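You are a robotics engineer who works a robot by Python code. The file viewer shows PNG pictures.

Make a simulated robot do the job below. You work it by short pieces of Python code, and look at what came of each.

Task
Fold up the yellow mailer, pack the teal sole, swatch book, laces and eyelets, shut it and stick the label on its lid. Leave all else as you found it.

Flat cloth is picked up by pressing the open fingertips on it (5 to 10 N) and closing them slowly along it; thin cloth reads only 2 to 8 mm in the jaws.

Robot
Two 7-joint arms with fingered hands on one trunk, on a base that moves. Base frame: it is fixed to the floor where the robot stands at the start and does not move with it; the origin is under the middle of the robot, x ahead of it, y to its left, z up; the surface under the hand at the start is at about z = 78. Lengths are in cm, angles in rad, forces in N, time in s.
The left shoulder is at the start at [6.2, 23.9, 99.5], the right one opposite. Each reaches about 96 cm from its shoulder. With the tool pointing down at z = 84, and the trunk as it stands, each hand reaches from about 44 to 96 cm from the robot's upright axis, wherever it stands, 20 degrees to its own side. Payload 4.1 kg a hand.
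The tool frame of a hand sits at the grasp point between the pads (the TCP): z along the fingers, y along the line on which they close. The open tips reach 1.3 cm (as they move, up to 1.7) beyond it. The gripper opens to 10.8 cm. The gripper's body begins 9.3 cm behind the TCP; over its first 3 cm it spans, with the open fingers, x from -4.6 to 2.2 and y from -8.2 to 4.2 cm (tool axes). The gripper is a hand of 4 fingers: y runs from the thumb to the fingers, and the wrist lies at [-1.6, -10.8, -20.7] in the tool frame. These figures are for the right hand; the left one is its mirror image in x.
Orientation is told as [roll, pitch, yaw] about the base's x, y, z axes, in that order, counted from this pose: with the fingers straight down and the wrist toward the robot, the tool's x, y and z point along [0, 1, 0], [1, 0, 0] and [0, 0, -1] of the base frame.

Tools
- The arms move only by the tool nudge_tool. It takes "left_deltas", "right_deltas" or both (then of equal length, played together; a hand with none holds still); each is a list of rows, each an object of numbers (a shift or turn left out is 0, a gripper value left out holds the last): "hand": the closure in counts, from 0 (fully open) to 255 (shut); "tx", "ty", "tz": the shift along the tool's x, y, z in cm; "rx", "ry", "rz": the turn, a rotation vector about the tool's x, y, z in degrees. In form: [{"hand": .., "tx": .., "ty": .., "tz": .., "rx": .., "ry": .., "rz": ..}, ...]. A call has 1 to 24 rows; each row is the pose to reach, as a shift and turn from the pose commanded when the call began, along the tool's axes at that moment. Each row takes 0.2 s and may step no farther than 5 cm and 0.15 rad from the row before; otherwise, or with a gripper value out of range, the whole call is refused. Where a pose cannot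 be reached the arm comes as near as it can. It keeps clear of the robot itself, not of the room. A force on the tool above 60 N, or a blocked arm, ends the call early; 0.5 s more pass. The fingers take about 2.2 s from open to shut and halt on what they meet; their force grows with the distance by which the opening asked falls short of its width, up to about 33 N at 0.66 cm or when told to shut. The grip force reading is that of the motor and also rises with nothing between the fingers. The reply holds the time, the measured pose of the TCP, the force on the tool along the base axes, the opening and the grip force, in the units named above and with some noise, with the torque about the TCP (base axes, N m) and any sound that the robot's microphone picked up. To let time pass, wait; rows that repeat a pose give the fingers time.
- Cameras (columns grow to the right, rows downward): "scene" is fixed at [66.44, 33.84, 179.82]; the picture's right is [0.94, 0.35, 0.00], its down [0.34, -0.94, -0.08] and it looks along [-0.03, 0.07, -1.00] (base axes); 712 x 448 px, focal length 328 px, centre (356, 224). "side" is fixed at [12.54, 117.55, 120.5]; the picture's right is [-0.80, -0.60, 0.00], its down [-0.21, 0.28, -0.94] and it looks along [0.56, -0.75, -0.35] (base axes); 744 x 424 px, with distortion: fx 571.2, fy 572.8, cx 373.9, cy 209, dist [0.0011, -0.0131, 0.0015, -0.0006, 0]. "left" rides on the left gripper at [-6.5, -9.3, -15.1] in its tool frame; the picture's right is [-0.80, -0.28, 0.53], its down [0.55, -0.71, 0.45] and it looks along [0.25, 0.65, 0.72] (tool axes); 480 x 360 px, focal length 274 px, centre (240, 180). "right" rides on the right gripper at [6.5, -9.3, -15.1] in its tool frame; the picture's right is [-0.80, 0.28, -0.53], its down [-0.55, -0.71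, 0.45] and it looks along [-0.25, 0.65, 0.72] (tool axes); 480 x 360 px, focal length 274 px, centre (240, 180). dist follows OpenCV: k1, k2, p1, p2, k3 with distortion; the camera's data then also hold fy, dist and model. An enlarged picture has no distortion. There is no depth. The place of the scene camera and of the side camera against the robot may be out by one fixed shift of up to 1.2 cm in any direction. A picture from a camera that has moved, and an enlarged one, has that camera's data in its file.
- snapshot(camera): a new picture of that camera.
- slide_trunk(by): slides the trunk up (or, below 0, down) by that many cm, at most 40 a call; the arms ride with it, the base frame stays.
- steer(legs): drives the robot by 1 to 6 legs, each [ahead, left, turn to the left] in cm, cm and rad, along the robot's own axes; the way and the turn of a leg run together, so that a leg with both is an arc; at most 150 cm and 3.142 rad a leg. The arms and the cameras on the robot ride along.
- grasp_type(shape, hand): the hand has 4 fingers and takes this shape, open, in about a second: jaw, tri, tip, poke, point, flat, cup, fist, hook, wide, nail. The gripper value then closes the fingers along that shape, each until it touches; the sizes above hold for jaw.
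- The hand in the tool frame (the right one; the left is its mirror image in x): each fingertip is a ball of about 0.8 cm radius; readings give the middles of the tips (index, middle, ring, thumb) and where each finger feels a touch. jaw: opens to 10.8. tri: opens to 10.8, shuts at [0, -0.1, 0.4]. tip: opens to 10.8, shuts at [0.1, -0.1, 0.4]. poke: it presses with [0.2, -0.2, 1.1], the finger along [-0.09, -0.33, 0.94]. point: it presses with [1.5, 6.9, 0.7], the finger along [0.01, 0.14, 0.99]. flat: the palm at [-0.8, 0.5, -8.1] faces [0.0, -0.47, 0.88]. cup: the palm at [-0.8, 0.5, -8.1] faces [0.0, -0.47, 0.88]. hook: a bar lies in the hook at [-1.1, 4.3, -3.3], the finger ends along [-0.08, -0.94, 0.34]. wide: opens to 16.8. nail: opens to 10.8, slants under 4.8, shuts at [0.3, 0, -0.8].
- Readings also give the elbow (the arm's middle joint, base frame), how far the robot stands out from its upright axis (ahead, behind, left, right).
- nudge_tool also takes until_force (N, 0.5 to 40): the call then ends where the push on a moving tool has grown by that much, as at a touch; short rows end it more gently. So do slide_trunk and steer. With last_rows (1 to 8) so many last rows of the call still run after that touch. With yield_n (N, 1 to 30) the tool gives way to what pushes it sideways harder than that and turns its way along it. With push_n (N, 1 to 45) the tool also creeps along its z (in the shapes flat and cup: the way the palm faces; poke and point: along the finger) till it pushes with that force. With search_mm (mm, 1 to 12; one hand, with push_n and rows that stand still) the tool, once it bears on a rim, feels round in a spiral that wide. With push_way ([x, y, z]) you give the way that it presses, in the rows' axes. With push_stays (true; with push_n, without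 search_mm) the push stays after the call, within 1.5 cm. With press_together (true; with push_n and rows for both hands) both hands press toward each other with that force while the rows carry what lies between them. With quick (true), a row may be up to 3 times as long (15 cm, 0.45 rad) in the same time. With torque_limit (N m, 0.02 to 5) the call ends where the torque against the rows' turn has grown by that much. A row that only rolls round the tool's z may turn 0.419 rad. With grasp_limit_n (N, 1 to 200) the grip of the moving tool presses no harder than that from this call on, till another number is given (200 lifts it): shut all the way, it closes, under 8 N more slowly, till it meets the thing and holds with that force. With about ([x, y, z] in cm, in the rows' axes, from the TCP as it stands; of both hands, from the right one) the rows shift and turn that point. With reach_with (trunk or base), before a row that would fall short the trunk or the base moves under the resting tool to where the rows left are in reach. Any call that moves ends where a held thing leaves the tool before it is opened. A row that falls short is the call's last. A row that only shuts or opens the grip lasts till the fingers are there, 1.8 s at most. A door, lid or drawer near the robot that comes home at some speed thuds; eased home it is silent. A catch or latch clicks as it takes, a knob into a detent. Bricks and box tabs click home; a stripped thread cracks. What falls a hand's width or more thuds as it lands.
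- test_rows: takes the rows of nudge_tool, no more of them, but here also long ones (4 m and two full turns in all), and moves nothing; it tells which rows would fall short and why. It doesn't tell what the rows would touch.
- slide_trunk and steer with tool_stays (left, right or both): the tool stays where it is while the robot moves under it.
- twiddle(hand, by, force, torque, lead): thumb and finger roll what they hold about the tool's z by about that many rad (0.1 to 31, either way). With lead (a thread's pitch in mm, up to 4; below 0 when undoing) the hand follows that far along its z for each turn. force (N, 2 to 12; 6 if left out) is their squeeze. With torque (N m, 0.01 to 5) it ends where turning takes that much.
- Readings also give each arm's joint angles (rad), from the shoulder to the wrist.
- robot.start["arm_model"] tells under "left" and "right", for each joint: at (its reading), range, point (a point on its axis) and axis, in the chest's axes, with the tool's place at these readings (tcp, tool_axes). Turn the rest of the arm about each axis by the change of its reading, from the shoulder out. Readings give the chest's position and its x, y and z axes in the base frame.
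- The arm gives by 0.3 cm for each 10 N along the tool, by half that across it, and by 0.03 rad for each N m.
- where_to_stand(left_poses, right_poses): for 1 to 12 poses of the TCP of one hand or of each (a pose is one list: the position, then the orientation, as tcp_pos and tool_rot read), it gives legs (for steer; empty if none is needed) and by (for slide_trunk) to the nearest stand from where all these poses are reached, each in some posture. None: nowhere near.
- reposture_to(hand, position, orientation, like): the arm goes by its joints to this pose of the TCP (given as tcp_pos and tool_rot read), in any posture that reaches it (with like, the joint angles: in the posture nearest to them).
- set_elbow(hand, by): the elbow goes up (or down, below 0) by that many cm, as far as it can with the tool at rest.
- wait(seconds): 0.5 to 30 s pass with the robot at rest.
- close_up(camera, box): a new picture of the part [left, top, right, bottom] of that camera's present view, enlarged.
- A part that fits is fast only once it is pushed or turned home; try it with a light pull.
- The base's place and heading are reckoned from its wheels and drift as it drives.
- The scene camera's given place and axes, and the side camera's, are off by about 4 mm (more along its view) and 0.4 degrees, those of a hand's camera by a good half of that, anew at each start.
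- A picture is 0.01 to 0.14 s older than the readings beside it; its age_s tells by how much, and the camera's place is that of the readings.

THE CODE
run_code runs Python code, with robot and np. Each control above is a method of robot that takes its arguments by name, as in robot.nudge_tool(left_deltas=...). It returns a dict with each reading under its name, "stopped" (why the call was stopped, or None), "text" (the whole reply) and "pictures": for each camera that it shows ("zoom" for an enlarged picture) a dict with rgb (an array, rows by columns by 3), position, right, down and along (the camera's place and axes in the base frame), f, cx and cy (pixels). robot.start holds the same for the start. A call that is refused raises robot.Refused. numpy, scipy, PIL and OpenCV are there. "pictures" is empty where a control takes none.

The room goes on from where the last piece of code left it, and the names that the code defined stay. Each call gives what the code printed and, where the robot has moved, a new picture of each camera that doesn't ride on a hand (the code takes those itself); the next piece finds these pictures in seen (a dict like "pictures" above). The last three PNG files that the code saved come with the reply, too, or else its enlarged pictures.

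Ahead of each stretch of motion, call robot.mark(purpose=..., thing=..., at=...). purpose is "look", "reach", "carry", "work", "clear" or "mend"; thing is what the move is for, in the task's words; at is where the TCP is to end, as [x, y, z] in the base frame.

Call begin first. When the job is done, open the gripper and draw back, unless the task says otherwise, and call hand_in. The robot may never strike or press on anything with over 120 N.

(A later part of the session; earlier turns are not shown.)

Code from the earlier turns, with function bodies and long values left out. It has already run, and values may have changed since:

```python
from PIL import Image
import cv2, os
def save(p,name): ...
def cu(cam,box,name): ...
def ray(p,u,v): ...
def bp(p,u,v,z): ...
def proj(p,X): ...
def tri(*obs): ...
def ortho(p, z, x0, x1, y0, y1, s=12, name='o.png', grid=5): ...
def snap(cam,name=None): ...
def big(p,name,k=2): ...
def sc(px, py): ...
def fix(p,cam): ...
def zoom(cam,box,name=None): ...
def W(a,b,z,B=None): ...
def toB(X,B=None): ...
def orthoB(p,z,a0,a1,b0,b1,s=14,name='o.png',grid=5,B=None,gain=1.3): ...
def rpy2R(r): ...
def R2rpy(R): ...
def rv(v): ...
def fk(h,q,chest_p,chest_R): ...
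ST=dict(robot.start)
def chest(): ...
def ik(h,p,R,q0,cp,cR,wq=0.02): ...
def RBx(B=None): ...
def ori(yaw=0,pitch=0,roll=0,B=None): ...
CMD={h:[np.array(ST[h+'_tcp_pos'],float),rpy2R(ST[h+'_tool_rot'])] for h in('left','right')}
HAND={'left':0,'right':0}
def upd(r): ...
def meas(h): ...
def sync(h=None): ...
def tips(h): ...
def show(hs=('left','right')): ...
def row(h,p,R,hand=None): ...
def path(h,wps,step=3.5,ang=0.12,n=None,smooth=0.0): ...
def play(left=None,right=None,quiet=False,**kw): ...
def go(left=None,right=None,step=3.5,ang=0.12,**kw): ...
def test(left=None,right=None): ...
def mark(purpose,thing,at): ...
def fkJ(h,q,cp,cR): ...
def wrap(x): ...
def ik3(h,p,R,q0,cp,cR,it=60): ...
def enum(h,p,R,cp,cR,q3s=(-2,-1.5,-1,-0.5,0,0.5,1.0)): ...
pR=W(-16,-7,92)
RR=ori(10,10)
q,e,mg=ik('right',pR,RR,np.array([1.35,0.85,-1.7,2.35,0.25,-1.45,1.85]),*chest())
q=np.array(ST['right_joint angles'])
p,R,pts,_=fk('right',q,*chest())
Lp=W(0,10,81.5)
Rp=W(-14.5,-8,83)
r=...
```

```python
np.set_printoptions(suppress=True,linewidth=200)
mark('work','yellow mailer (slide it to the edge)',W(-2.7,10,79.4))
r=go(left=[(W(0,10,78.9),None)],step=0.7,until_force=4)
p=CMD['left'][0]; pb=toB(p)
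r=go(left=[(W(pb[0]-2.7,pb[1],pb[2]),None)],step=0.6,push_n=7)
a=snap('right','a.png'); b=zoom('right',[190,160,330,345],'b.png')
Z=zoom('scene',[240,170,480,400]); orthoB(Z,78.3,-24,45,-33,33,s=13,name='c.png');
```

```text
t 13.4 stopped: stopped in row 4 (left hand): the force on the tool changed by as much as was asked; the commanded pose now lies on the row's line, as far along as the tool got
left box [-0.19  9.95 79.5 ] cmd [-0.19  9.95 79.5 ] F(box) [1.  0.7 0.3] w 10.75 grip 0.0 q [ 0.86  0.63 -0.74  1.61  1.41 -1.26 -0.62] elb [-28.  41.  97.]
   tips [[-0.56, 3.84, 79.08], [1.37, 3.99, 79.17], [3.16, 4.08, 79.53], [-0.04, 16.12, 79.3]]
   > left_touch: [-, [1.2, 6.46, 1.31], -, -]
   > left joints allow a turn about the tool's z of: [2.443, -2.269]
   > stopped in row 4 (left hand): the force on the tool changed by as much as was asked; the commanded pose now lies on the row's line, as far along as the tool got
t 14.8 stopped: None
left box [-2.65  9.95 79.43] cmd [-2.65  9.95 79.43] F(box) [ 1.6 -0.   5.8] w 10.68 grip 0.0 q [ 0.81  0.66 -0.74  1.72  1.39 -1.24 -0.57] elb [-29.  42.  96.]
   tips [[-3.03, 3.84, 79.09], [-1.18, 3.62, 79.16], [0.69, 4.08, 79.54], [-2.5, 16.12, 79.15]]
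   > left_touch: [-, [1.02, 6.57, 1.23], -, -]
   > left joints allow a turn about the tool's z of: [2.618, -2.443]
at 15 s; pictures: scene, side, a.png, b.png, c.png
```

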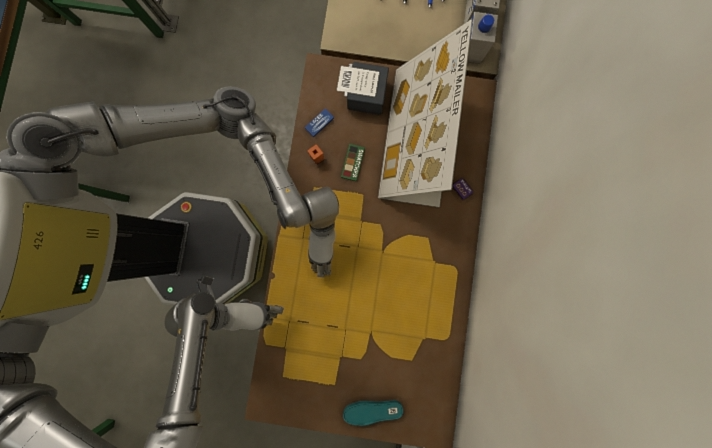

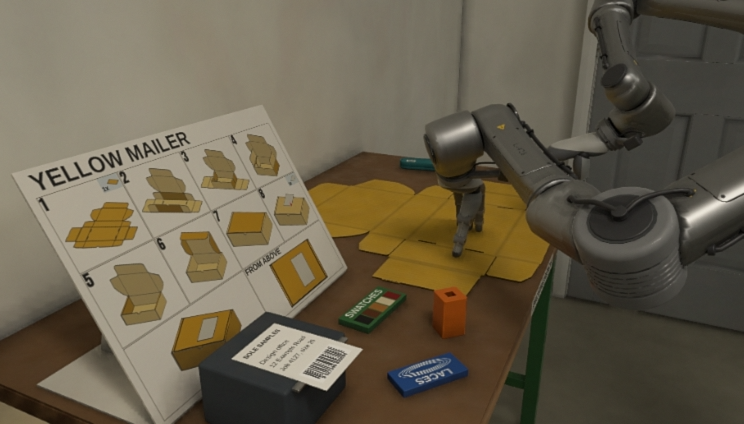

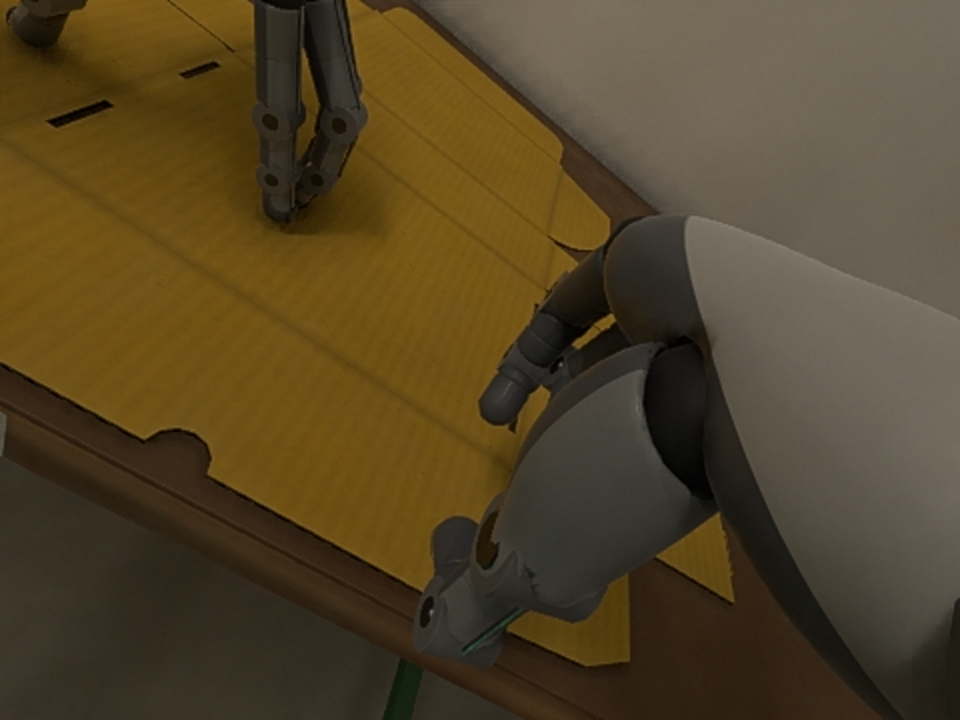

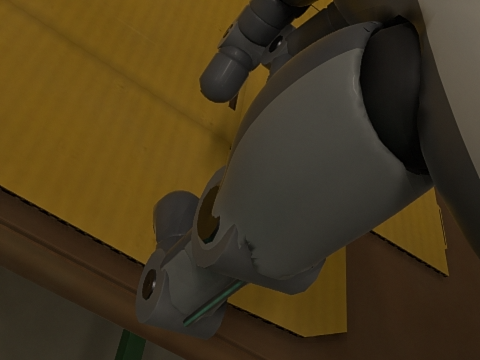

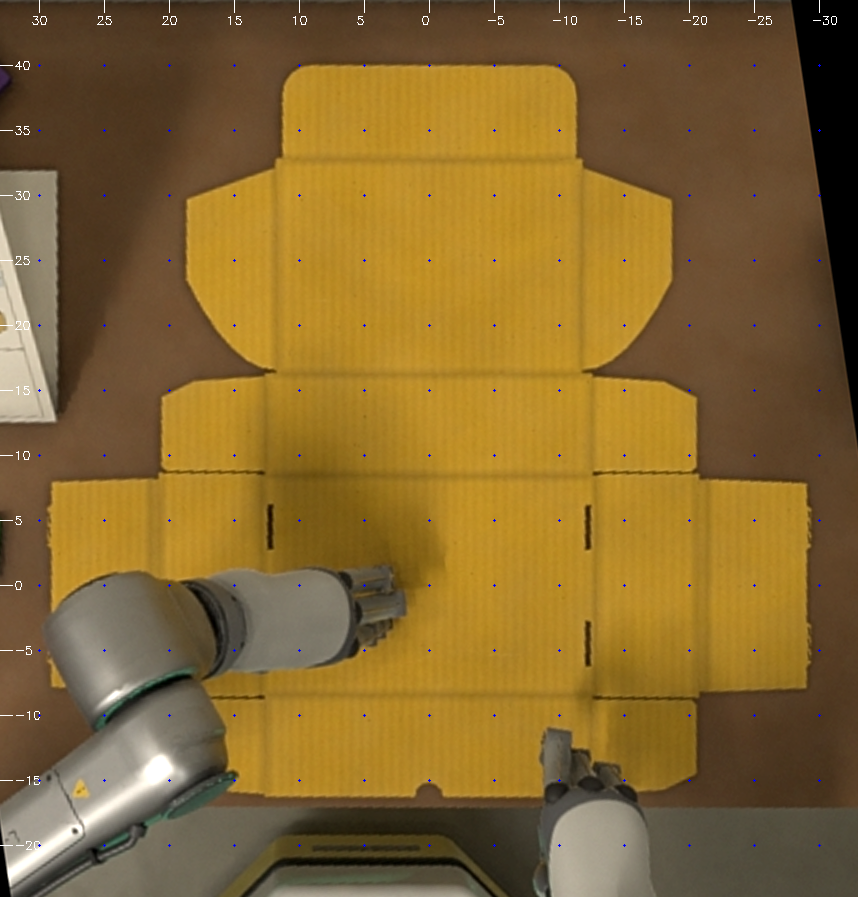

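```python
def overlay(p,pts,name,k=2,col=(0,255,0),r=None,gain=1.5,lines=()):
    im=np.clip(np.asarray(p['rgb']).astype(float)*gain,0,255).astype(np.uint8); im=cv2.resize(im,None,fx=k,fy=k,interpolation=cv2.INTER_CUBIC)
    for X in pts:
        uv=proj(p,X)*k; d=(np.array(X)-p['position'])@np.array(p['along'])
        if d<=0: continue
        cv2.circle(im,(int(round(uv[0])),int(round(uv[1]))),2,col,-1)
        if r: cv2.circle(im,(int(round(uv[0])),int(round(uv[1]))),int(round(r*p['f']/d*k)),col,1)
    for L in lines:
        L=np.array(L); 
        if np.any((L-p['position'])@np.array(p['along'])<=0.5): continue
        cv2.polylines(im,[np.round(proj(p,L)*k).astype(np.int32)],False,(255,0,0),1)
    Image.fromarray(im).save(name)
b=zoom('right',[190,160,330,345])
overlay(b,tips('right')[[0,3]],'a.png',r=0.8)
a=snap('right')
orthoB(a,78.25,-22,-4,-16,8,s=35,name='b.png',grid=1,gain=1.8)
l=snap('left'); orthoB(l,78.25,-22,10,-16,22,s=24,name='c.png',grid=2,gain=1.3)
print(ST['left_fingertips'])
```

```text
[[-0.93, 6.05, 0.43], [0.89, 6.43, 0.37], [2.8, 6.15, -0.01], [0.7, -6.13, 0.19]]
at 15 s; pictures: a.png, b.png, c.png
```

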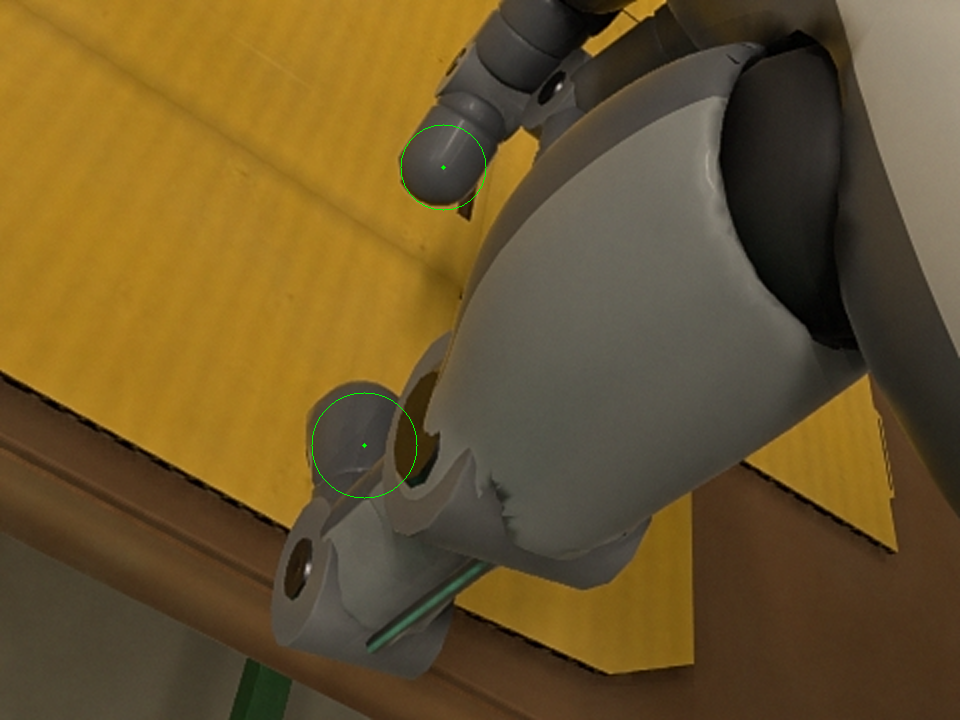

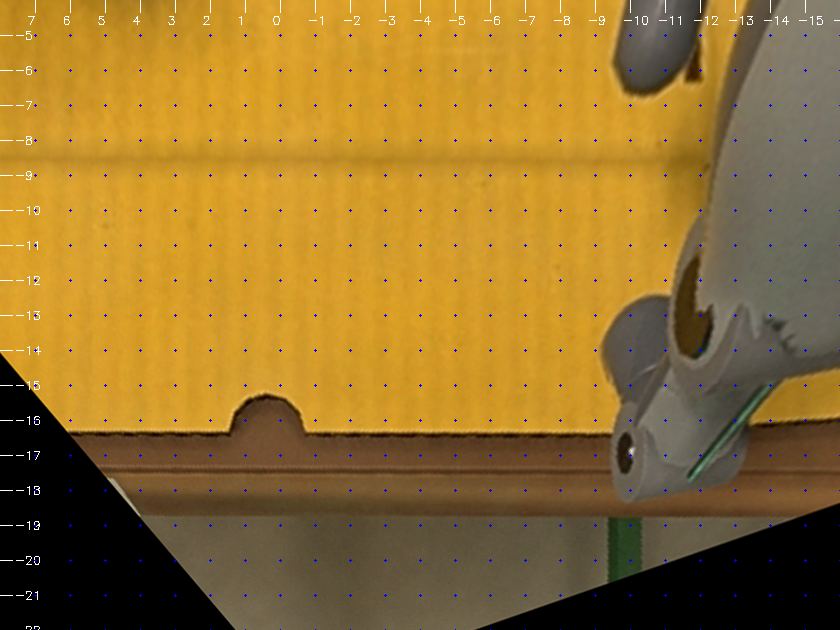

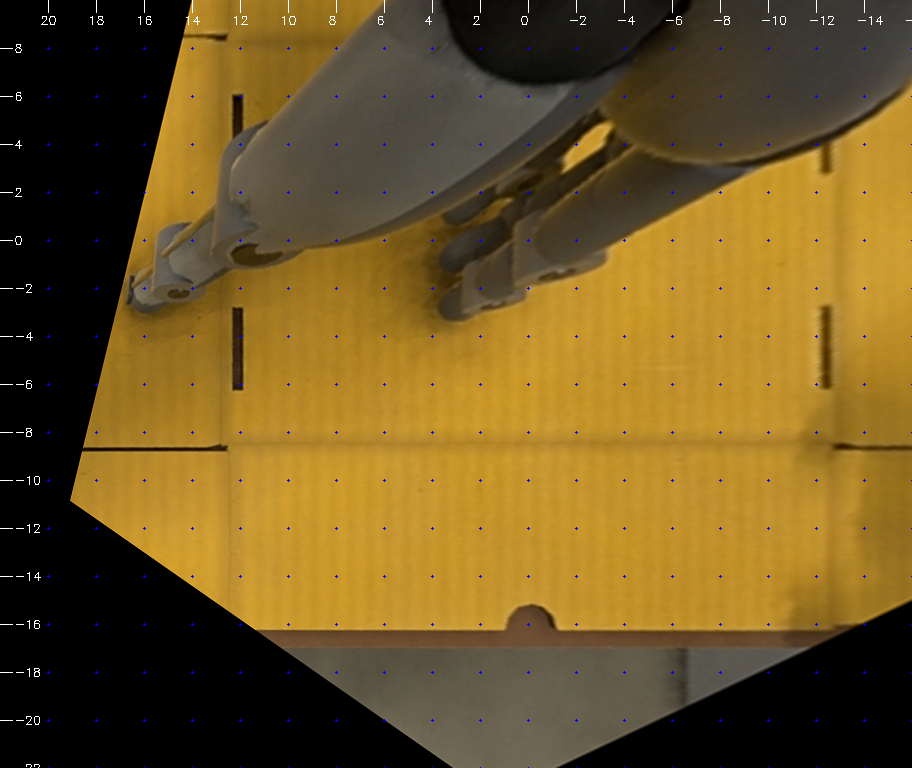

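```python
p,R=meas('right')
def tool_bp(pic,u,v,xp,h='right'):
    p,R=meas(h); o,d=ray(pic,u,v); o=R.T@(o-p); d=R.T@d; t=(xp-o[0])/d[0]; return o+t*d
for xp in(0.8,1.0,1.2):
    print(xp,'thumb IP',np.round(tool_bp(b,298/2,568/2,xp),2),'thumb MP',np.round(tool_bp(b,415/2,430/2,xp+0.3),2),'index DIP',np.round(tool_bp(b,457/2,62/2,xp),2))
print(ST['right_fingertips'])
z=zoom('side',[425,205,495,265],'a.png')
z=zoom('right',[120,70,200,125],'b.png')
z=zoom('left',[215,300,310,360],'c.png')
```

```text
0.8 thumb IP [ 0.8  -5.11 -1.98] thumb MP [ 1.1  -3.94 -4.58] index DIP [ 0.8   4.62 -1.26]
1.0 thumb IP [ 1.   -5.25 -2.44] thumb MP [ 1.3  -4.13 -4.97] index DIP [ 1.    4.14 -1.74]
1.2 thumb IP [ 1.2  -5.39 -2.9 ] thumb MP [ 1.5  -4.32 -5.36] index DIP [ 1.2   3.66 -2.23]
[[0.14, 2.7, -0.74], [-0.97, -0.4, -5.13], [-2.67, -0.79, -6.0], [-0.06, -2.75, -0.85]]
at 15 s; pictures: a.png, b.png, c.png
```

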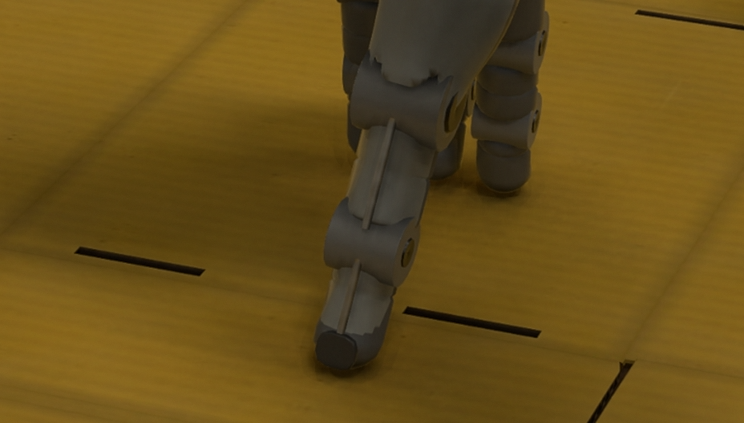

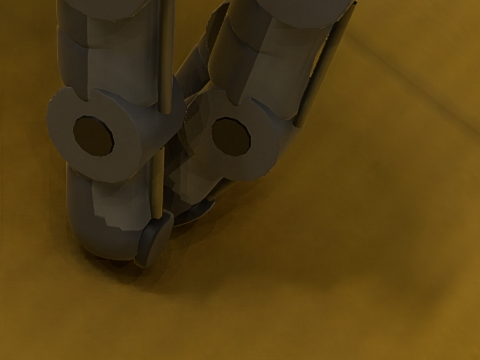

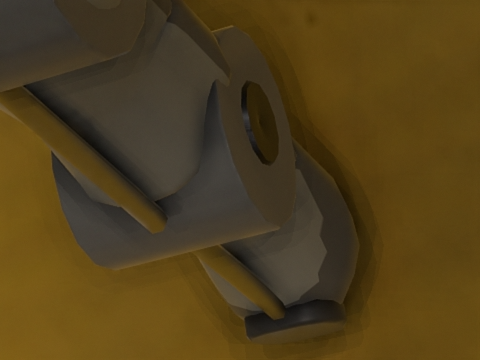

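```python
def hold(h,n=12,rows=4):
    r=robot.nudge_tool(**{h+'_deltas':[{'tz':0.0}]*rows},push_n=n,push_stays=True); upd(r); sync(h); show([h]); return r
def tp(h,i,X,R,off=None):
    """TCP position that puts fingertip i at X"""
    o=np.array(ST[h+'_fingertips'][i] if off is None else off); return np.array(X)-R@o
mark('work','yellow mailer (hold the floor down)',CMD['left'][0])
hold('left',12)
RR=ori(0,10); TH=np.array(ST['right_fingertips'][3])
mark('reach','yellow mailer (front wall edge)',tp('right',3,W(-17.2,-8,79.1),RR))
go(right=[(tp('right',3,W(-17.2,-8,80.0),RR),RR)],step=2,quiet=True)
r=go(right=[(tp('right',3,W(-17.2,-8,78.7),RR),RR)],step=0.25,until_force=2.5)
b=zoom('right',[190,160,330,345]); overlay(b,tips('right')[[0,3]],'a.png',r=0.9)
z=zoom('left',[290,0,400,70],'b.png')
```

```text
t 16.1 stopped: None
left box [-2.62  9.69 79.34] cmd [-2.62  9.69 79.34] F(box) [ 2.1 -1.2 11.3] w 10.57 grip 0.1 q [ 0.81  0.66 -0.74  1.72  1.39 -1.24 -0.57] elb [-29.  42.  96.]
   tips [[-2.99, 3.57, 79.04], [-1.09, 3.63, 79.04], [0.73, 3.83, 79.51], [-2.37, 15.96, 78.97]]
   > left_mean force: [2.57, -0.19, 9.78]
   > left_still pressing with: 12
   > left_touch: [-, [1.03, 6.51, 1.18], -, [0.69, -6.22, 0.84]]
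   > right_mean force: [-0.19, -0.16, -0.02]
   > left joints allow a turn about the tool's z of: [2.618, -2.443]
t 18.9 stopped: None
right box [-14.51  -8.05  78.53] cmd [-14.34  -7.94  78.34] F(box) [-0.6 -1.2  0.6] w 3.88 grip 0.0 q [ 1.55  0.68 -1.85  2.19 -2.63  1.42 -1.01] elb [-20. -34. 118.]
   tips [[-11.98, -7.91, 79.71], [-15.77, -9.03, 83.52], [-16.3, -10.73, 84.31], [-17.37, -8.12, 78.91]]
   > left_still pressing with: 12
   > left_touch: [-, [0.94, 6.49, 1.25], -, [0.53, -6.41, 0.83]]
   > right joints allow a turn about the tool's z of: [5.76, -2.618]
at 21 s; pictures: scene, side, a.png, b.png
```

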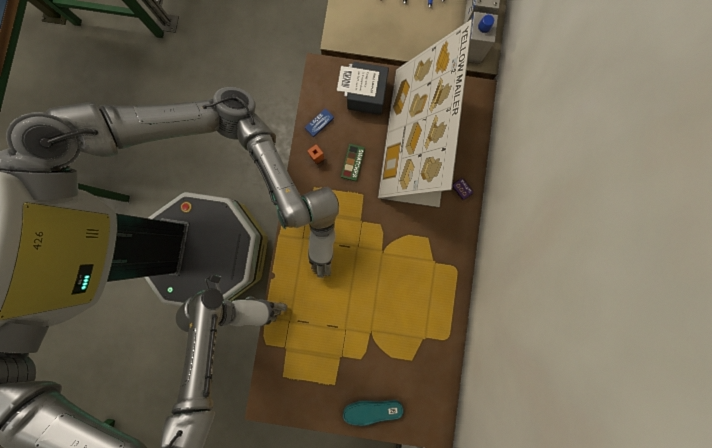

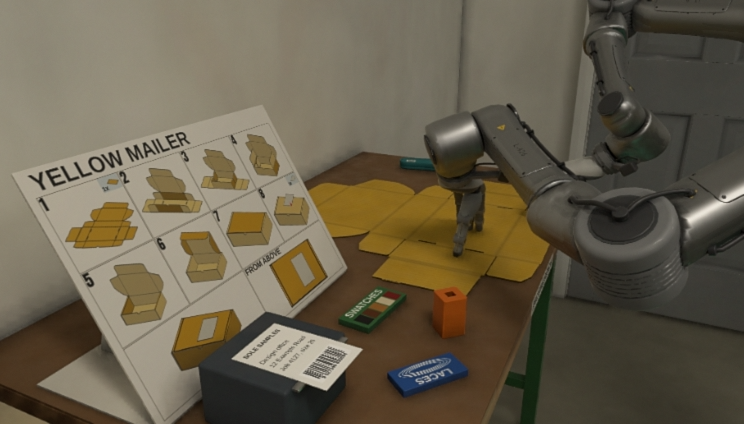

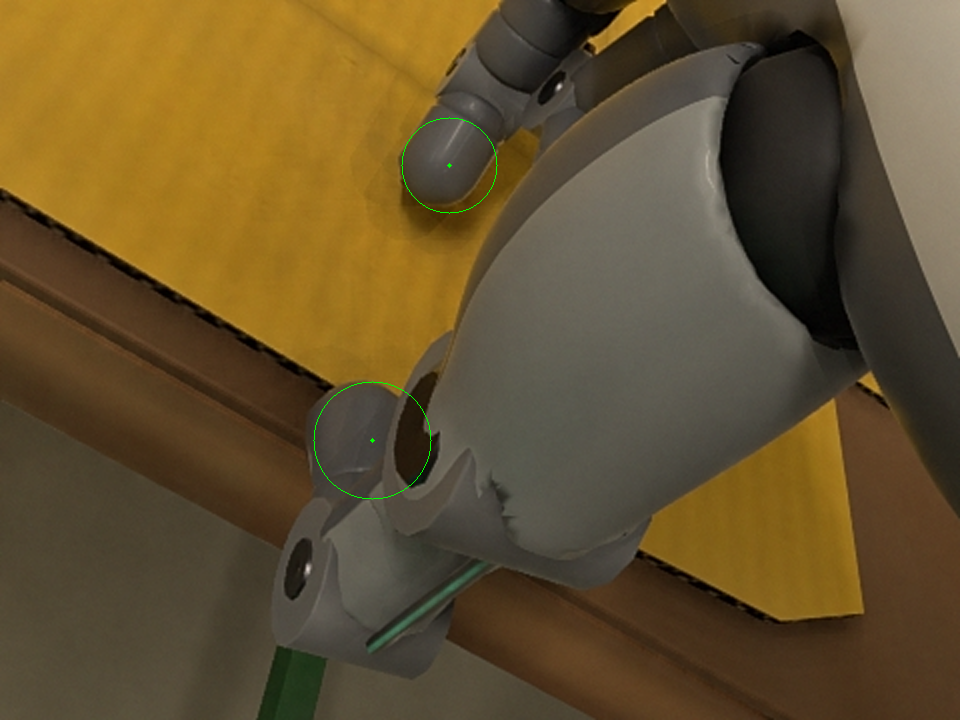

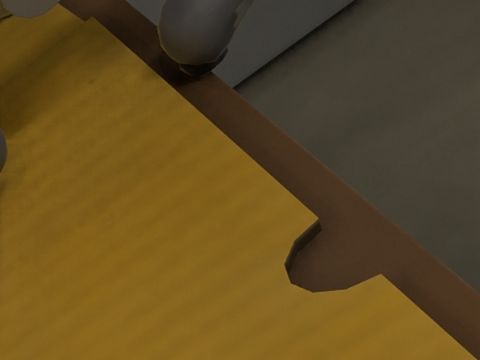

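```python
def dB(da,db,dz): return RBx()@np.array([da,db,dz],float)
def rel(h,*d,R=None): return (CMD[h][0]+dB(*d),R)
mark('work','yellow mailer (nail under the front wall)',CMD['right'][0]+dB(0.8,0,-0.2))
c0=CMD['right'][0].copy()
r=go(right=[rel('right',0.15,0,-0.45)],step=0.12,until_force=2.0)
print(ST['right_fingertips'])
z=zoom('left',[290,0,370,60],'a.png')
```

```text
t 22.9 stopped: stopped in row 3 (right hand): the force on the tool changed by as much as was asked; the commanded pose now lies on the row's line, as far along as the tool got
right box [-14.37  -7.93  78.4 ] cmd [-14.37  -7.93  78.4 ] F(box) [-0.1  1.3  3. ] w 3.88 grip 0.0 q [ 1.55  0.68 -1.85  2.18 -2.63  1.41 -1.01] elb [-20. -34. 118.]
   tips [[-11.83, -7.79, 79.58], [-15.61, -8.91, 83.39], [-16.14, -10.61, 84.18], [-17.22, -8.0, 78.78]]
   > left_still pressing with: 12
   > left_touch: [-, [1.0, 6.32, 1.31], -, [0.45, -6.3, 1.0]]
   > right_touch: [-, -, -, [0.4, -2.33, 0.08]]
   > right joints allow a turn about the tool's z of: [5.76, -2.618]
   > stopped in row 3 (right hand): the force on the tool changed by as much as was asked; the commanded pose now lies on the row's line, as far along as the tool got
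[[0.14, 2.7, -0.74], [-0.97, -0.4, -5.13], [-2.67, -0.79, -6.0], [-0.06, -2.75, -0.85]]
at 24 s; pictures: scene, side, a.png
```

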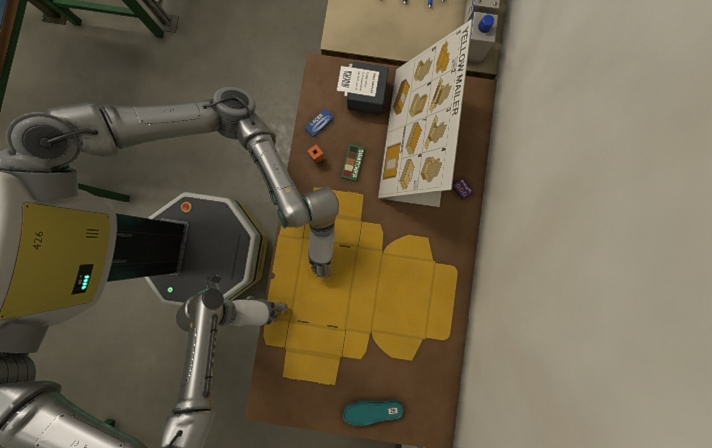

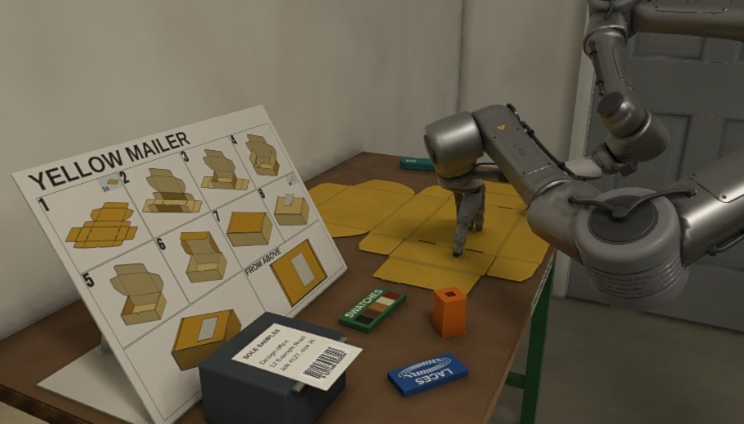

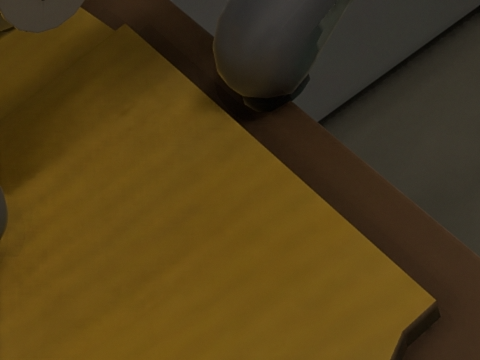

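```python
r=go(right=[rel('right',1.1,0,0)],step=0.15,until_force=3.5)
print(ST['right_fingertips'])
z=zoom('left',[280,0,370,66],'a.png')
b=zoom('right',[170,200,330,345],'b.png')
```

```text
t 27.3 stopped: stopped in row 4 (right hand): the force on the tool changed by as much as was asked; the commanded pose now lies on the row's line, as far along as the tool got
right box [-14.21  -8.08  78.5 ] cmd [-14.21  -8.08  78.5 ] F(box) [0. 0. 0.] w 3.85 grip 0.1 q [ 1.55  0.68 -1.85  2.18 -2.63  1.41 -1.01] elb [-20. -34. 118.]
   tips [[-11.67, -7.93, 79.68], [-15.46, -9.05, 83.49], [-15.98, -10.75, 84.28], [-17.07, -8.14, 78.88]]
   > left_still pressing with: 12
   > left_touch: [-, [1.0, 6.33, 1.32], -, [0.41, -6.31, 0.96]]
   > right_touch: [-, -, -, [0.43, -2.44, 0.07]]
   > right joints allow a turn about the tool's z of: [5.76, -2.618]
   > stopped in row 4 (right hand): the force on the tool changed by as much as was asked; the commanded pose now lies on the row's line, as far along as the tool got
[[0.14, 2.7, -0.74], [-0.97, -0.4, -5.13], [-2.67, -0.79, -6.0], [-0.06, -2.75, -0.85]]
at 29 s; pictures: scene, side, a.png, b.png
```

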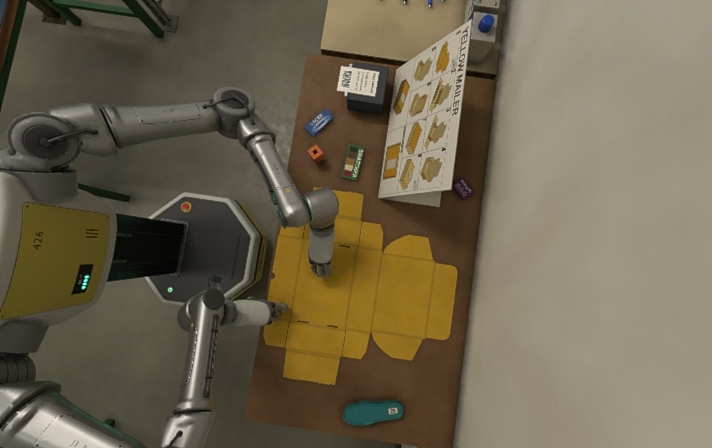

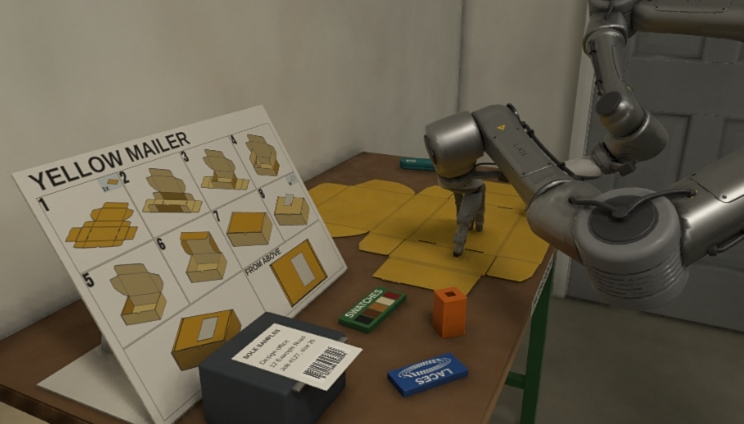

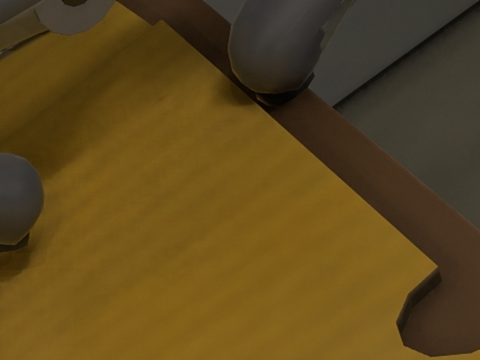

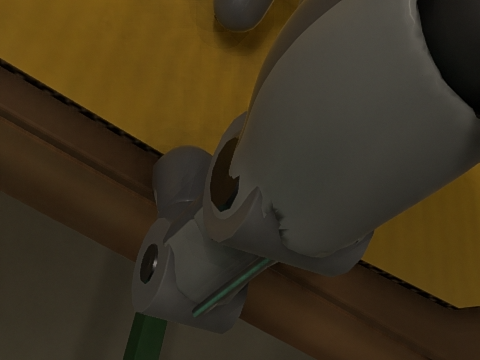

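```python
r=go(right=[rel('right',0.7,0,0)],step=0.15,push_n=3)
print(ST['right_fingertips'])
z=zoom('left',[280,0,370,66],'a.png')
b=zoom('right',[170,200,330,345],'b.png')
```

```text
t 32.6 stopped: None
right box [-13.68  -7.95  78.42] cmd [-13.68  -7.95  78.42] F(box) [-5.3  1.3  3.3] w 4.12 grip 0.1 q [ 1.55  0.69 -1.85  2.16 -2.62  1.39 -1.03] elb [-20. -34. 119.]
   tips [[-11.13, -7.81, 79.59], [-14.9, -8.93, 83.42], [-15.42, -10.63, 84.21], [-16.96, -8.18, 78.75]]
   > left_still pressing with: 12
   > left_touch: [-, [0.96, 6.36, 1.19], -, [0.55, -6.28, 1.02]]
   > right_touch: [-, -, -, [-0.34, -2.66, -0.02]]
   > right joints allow a turn about the tool's z of: [5.76, -2.618]
[[0.14, 2.7, -0.74], [-0.97, -0.4, -5.13], [-2.67, -0.79, -6.0], [-0.22, -3.19, -0.86]]
at 34 s; pictures: scene, side, a.png, b.png
```

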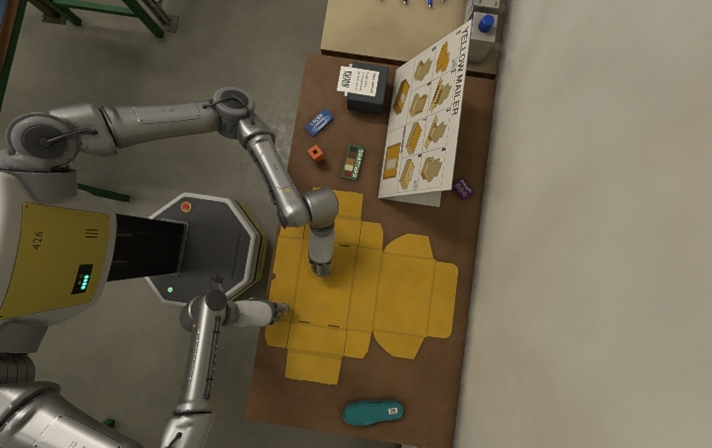

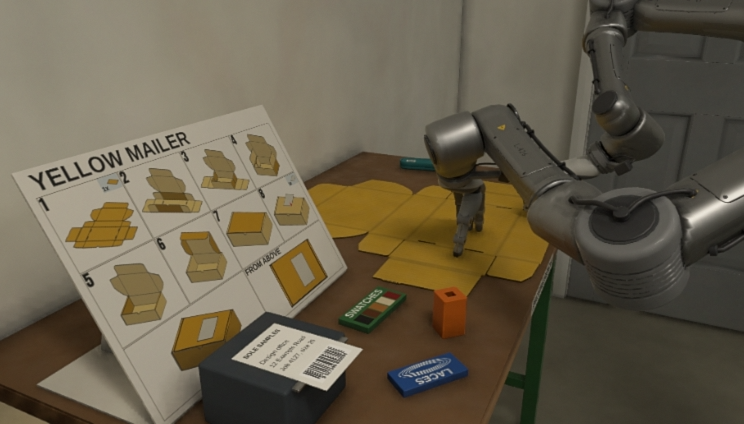

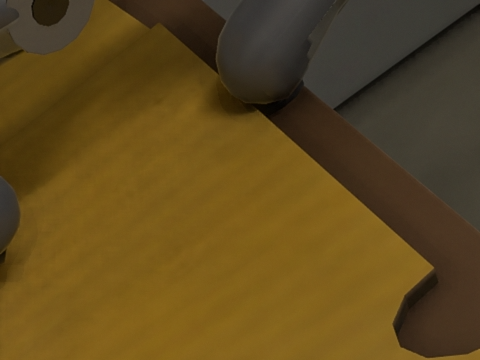

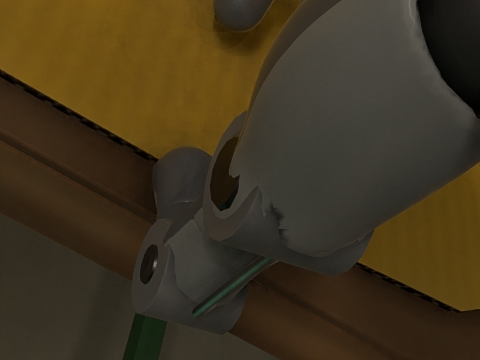

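```python
p0=CMD['right'][0].copy()
def arcF(ph,r=7.75): ph=np.radians(ph); return p0+dB(7.75-r*np.cos(ph),0,r*np.sin(ph))
mark('work','yellow mailer (fold the front wall up)',arcF(20))
r=play(right=[(arcF(ph,7.7),CMD['right'][1],HAND['right']) for ph in(2,5,9,14,20)])
print(ST['right_fingertips'])
z=snap('left','a.png')
b=snap('right','b.png')
```

```text
t 37.1 stopped: None
right box [-12.95  -7.91  81.02] cmd [-13.16  -7.95  81.05] F(box) [-0.3  0.4 -0.1] w 3.82 grip 0.1 q [ 1.6   0.72 -1.83  2.17 -2.57  1.37 -1.05] elb [-20. -35. 121.]
   tips [[-10.42, -7.76, 82.2], [-14.21, -8.88, 86.01], [-14.73, -10.58, 86.8], [-15.76, -7.95, 81.42]]
   > left_still pressing with: 12
   > left_touch: [-, [1.01, 6.44, 1.34], -, [0.49, -6.37, 1.01]]
   > right joints allow a turn about the tool's z of: [5.76, -2.618]
[[0.14, 2.7, -0.74], [-0.97, -0.4, -5.13], [-2.67, -0.79, -6.0], [-0.03, -2.7, -0.87]]
at 39 s; pictures: scene, side, a.png, b.png
```

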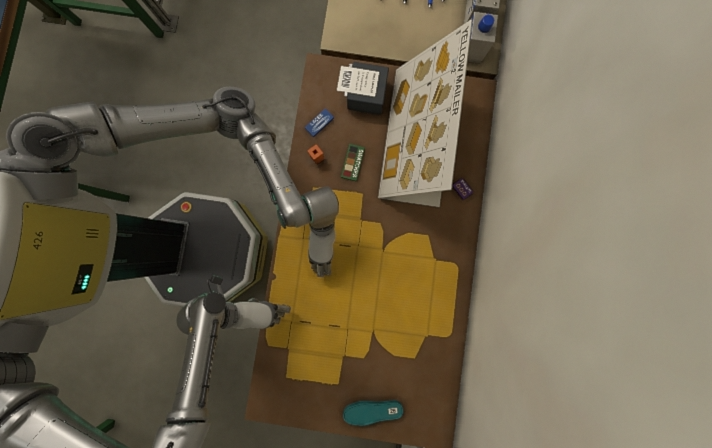

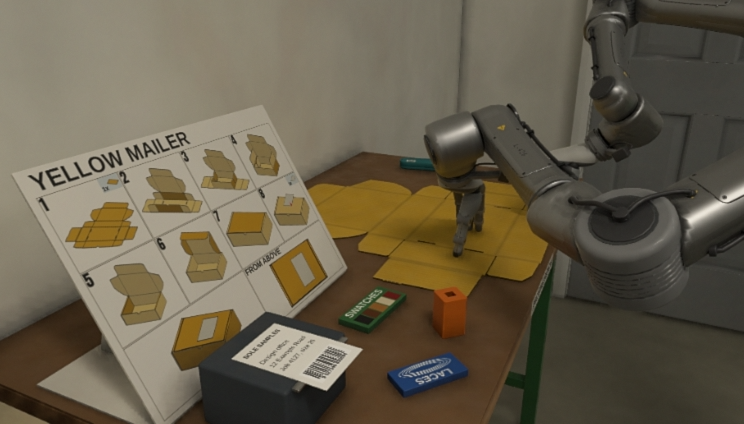

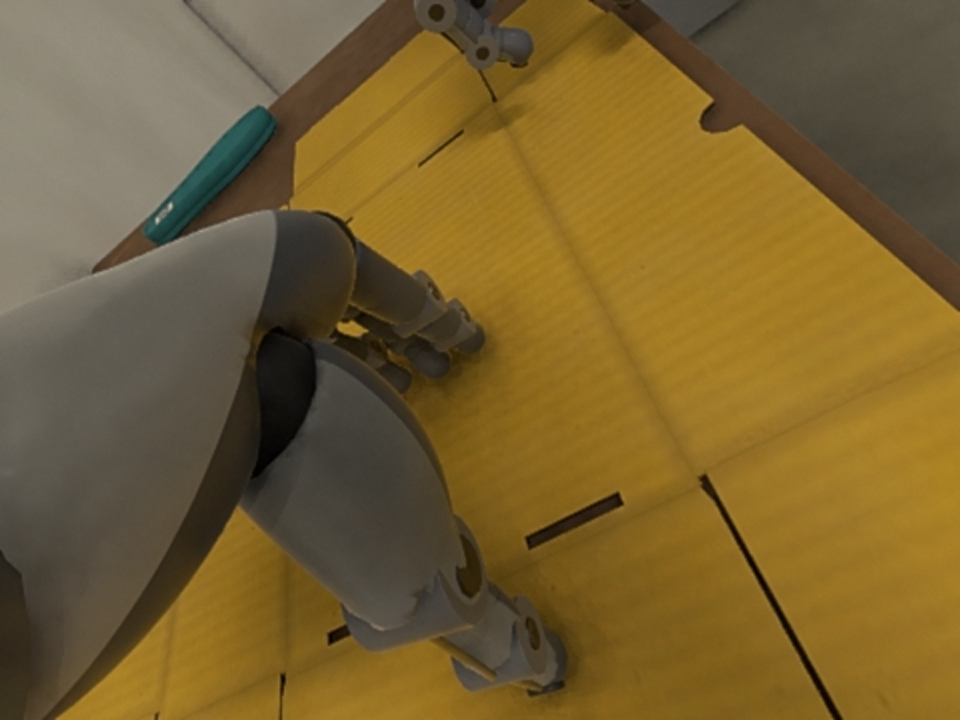

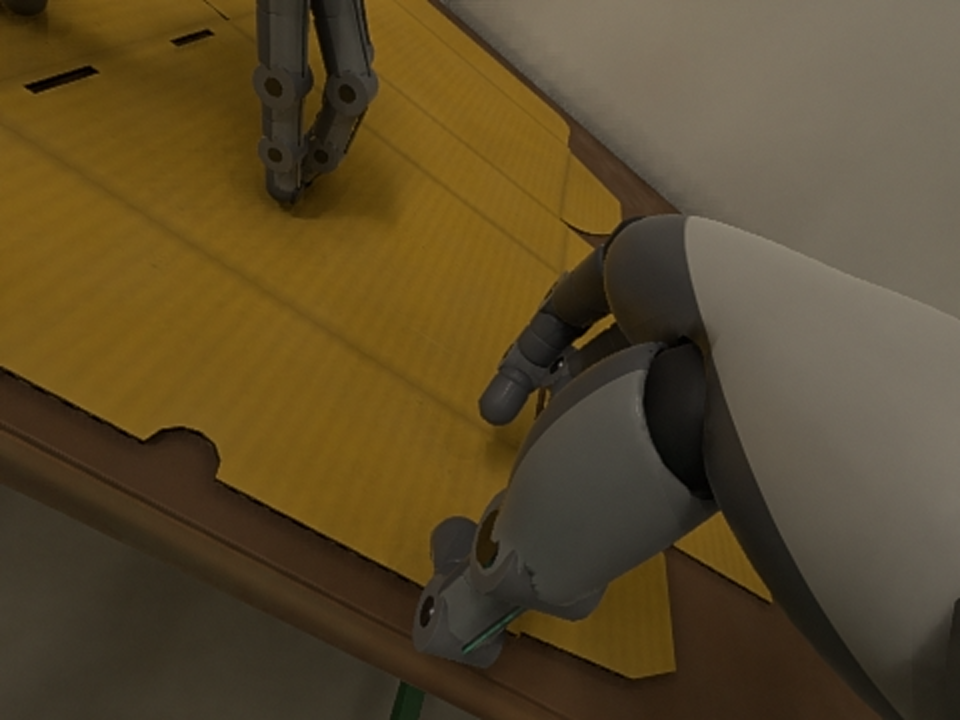

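```python
z=zoom('side',[460,225,580,293],'a.png')
a=snap('right'); i1=orthoB(a,78.2,-22,8,-24,16,s=22,name='b.png',grid=2,gain=1.8)
Z=zoom('scene',[240,170,480,400]); orthoB(Z,78.2,-24,45,-33,33,s=13,name='c.png');
```

```text
at 43 s; pictures: a.png, b.png, c.png
```

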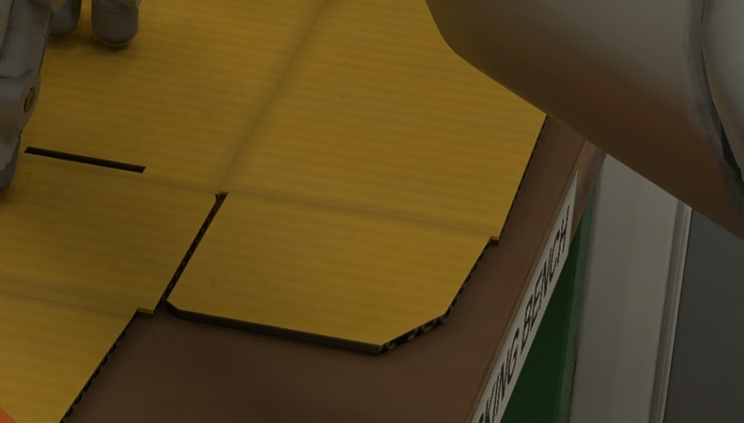

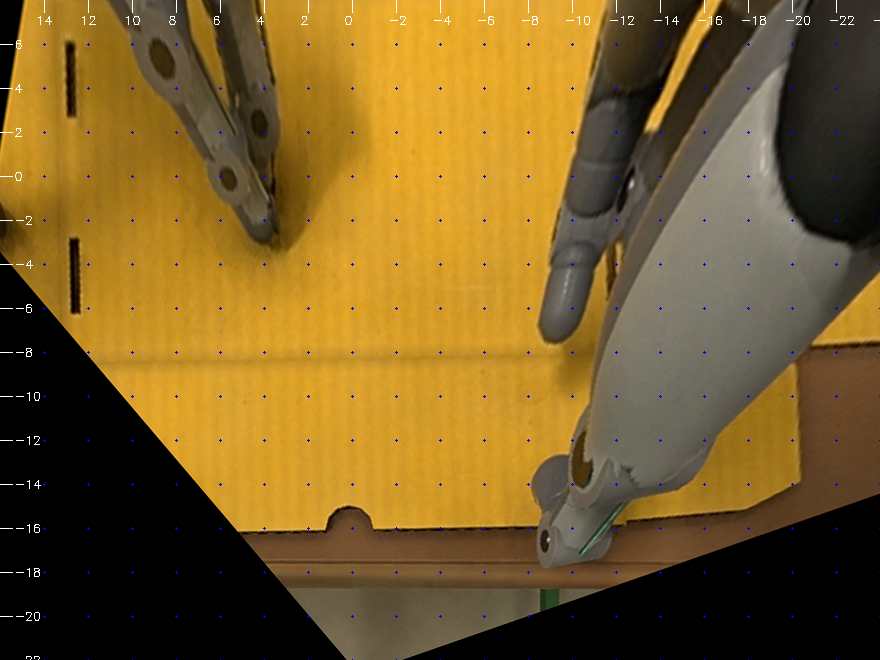

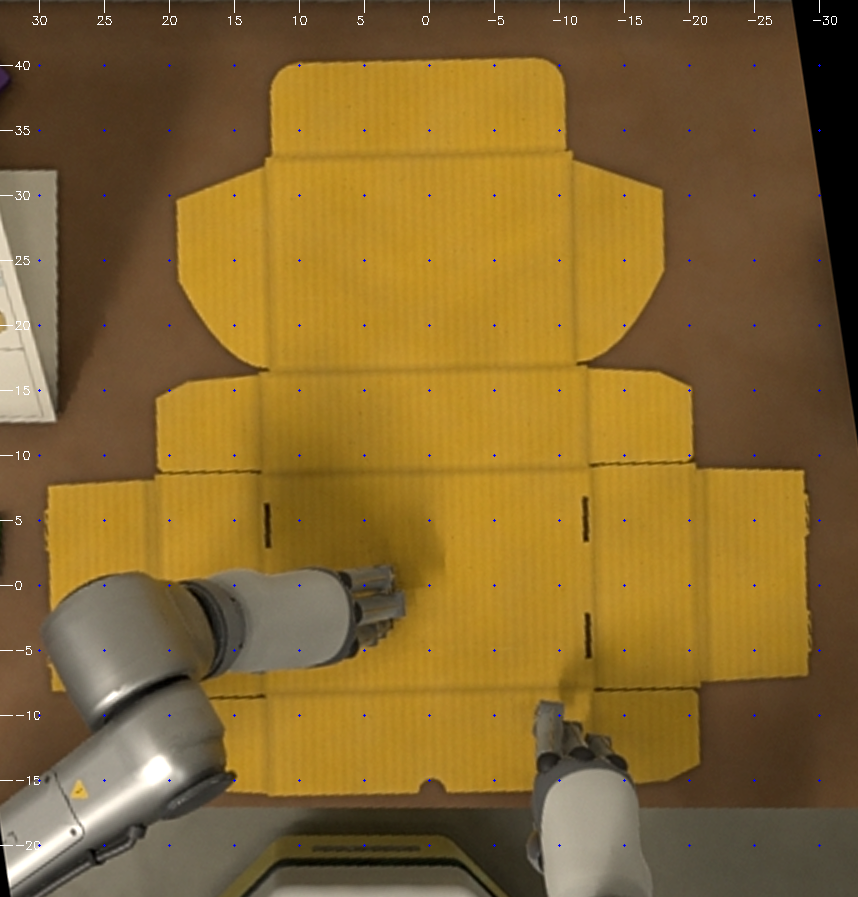

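```python
z=zoom('left',[225,5,285,50]); 
T=tips('right')
overlay(z,[T[0]],'a.png',r=0.8,gain=2.2)
# profile view in the plane b = tip
def profile(p,X,a0,a1,z0,z1,s=120,name='b.png',gain=2.2):
    c=toB(X); H=int((z1-z0)*s);Wd=int((a1-a0)*s)
    aa,zz=np.meshgrid(c[0]+a1-(np.arange(Wd)+.5)/s,c[2]+z1-(np.arange(H)+.5)/s)
    P=W(aa,c[1]+0*aa,zz); uv=proj(p,P).astype(np.float32)
    im=cv2.remap(np.ascontiguousarray(p['rgb']).astype(np.uint8),uv[...,0],uv[...,1],cv2.INTER_CUBIC)
    im=np.clip(im*float(gain),0,255).astype(np.uint8)
    for x in np.arange(np.ceil(a0),a1,0.5):
        for y in np.arange(np.ceil(z0),z1,0.5): cv2.circle(im,(int((a1-x)*s),int((z1-y)*s)),2,(255,0,0) if (x==0 and y==0) else (0,255,255),-1)
    Image.fromarray(im).save(name)
profile(z,T[0],-2,4,-2,3)
print(z['position'],toB(z['position']))
```

```text
[46.99 38.38 94.21] [-10.03424897  18.90766637  94.21      ]
at 45 s; pictures: a.png, b.png
```

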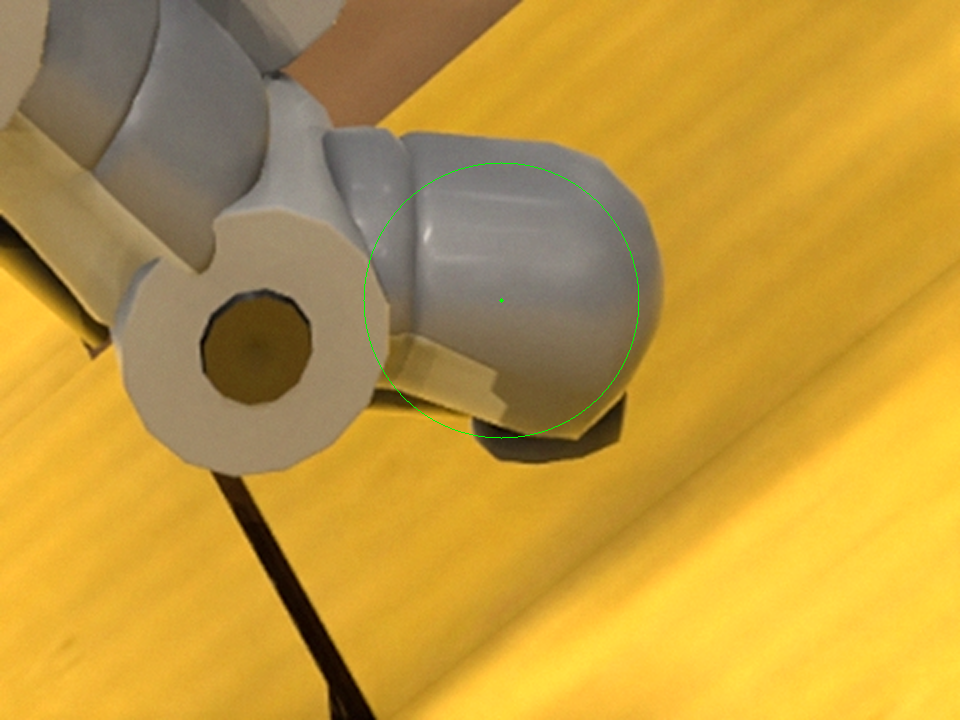

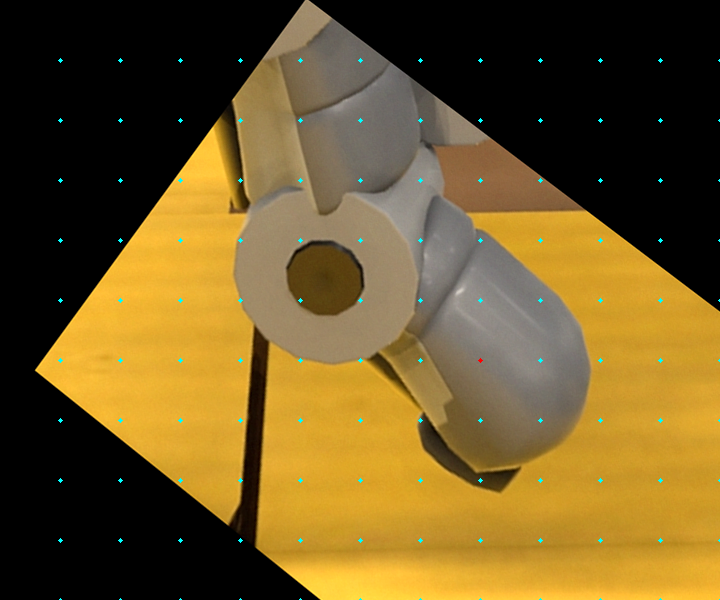

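```python
mark('mend','yellow mailer (front wall edge)',W(-14.2,-3.8,79))
hold('left',24)
RR=ori(0,24); TH=np.array([-0.06,-2.75,-0.85])
go(right=[(tp('right',3,W(-17.0,-5,80.8),ori(0,20),TH),ori(0,20)),(tp('right',3,W(-17.2,-3.8,79.3),RR,TH),RR)],step=2,ang=0.08,quiet=True)
r=go(right=[(tp('right',3,W(-17.2,-3.8,78.1),RR,TH),RR)],step=0.2,until_force=2.0)
z=zoom('left',[290,0,400,82]); profile(z,tips('right')[3],-4,2.5,-2,3,name='a.png')
```

```text
t 46.6 stopped: None
left box [-2.6   9.78 79.37] cmd [-2.6   9.78 79.37] F(box) [ 0.8  0.2 24.7] w 10.04 grip 0.1 q [ 0.81  0.66 -0.74  1.71  1.39 -1.24 -0.57] elb [-29.  42.  96.]
   tips [[-2.99, 3.66, 79.07], [-1.09, 3.78, 79.09], [0.73, 3.9, 79.55], [-2.43, 15.6, 79.0]]
   > left_mean force: [0.77, 1.19, 20.79]
   > left_still pressing with: 24
   > left_touch: [-, [0.84, 6.44, 1.15], -, [0.45, -6.53, 0.93]]
   > right_mean force: [0.27, -0.04, 0.14]
   > left joints allow a turn about the tool's z of: [2.618, -2.269]
t 50.0 stopped: stopped in row 4 (right hand): the force on the tool changed by as much as was asked; the commanded pose now lies on the row's line, as far along as the tool got
right box [-14.22  -3.65  79.21] cmd [-14.22  -3.65  79.21] F(box) [-0.5  0.8  1.7] w 3.87 grip 0.1 q [ 1.6   0.42 -1.96  2.17 -2.78  1.7  -0.78] elb [-18. -24. 117.]
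   tips [[-12.06, -3.5, 80.99], [-16.69, -4.62, 83.72], [-17.39, -6.32, 84.36], [-17.03, -3.7, 78.89]]
   > left_still pressing with: 24
   > left_touch: [-, [0.82, 6.39, 1.16], -, [0.34, -6.53, 0.92]]
   > right_touch: [-, -, -, [0.24, -3.29, -0.15]]
   > right joints allow a turn about the tool's z of: [5.585, -0.349]
   > stopped in row 4 (right hand): the force on the tool changed by as much as was asked; the commanded pose now lies on the row's line, as far along as the tool got
at 51 s; pictures: scene, side, a.png
```

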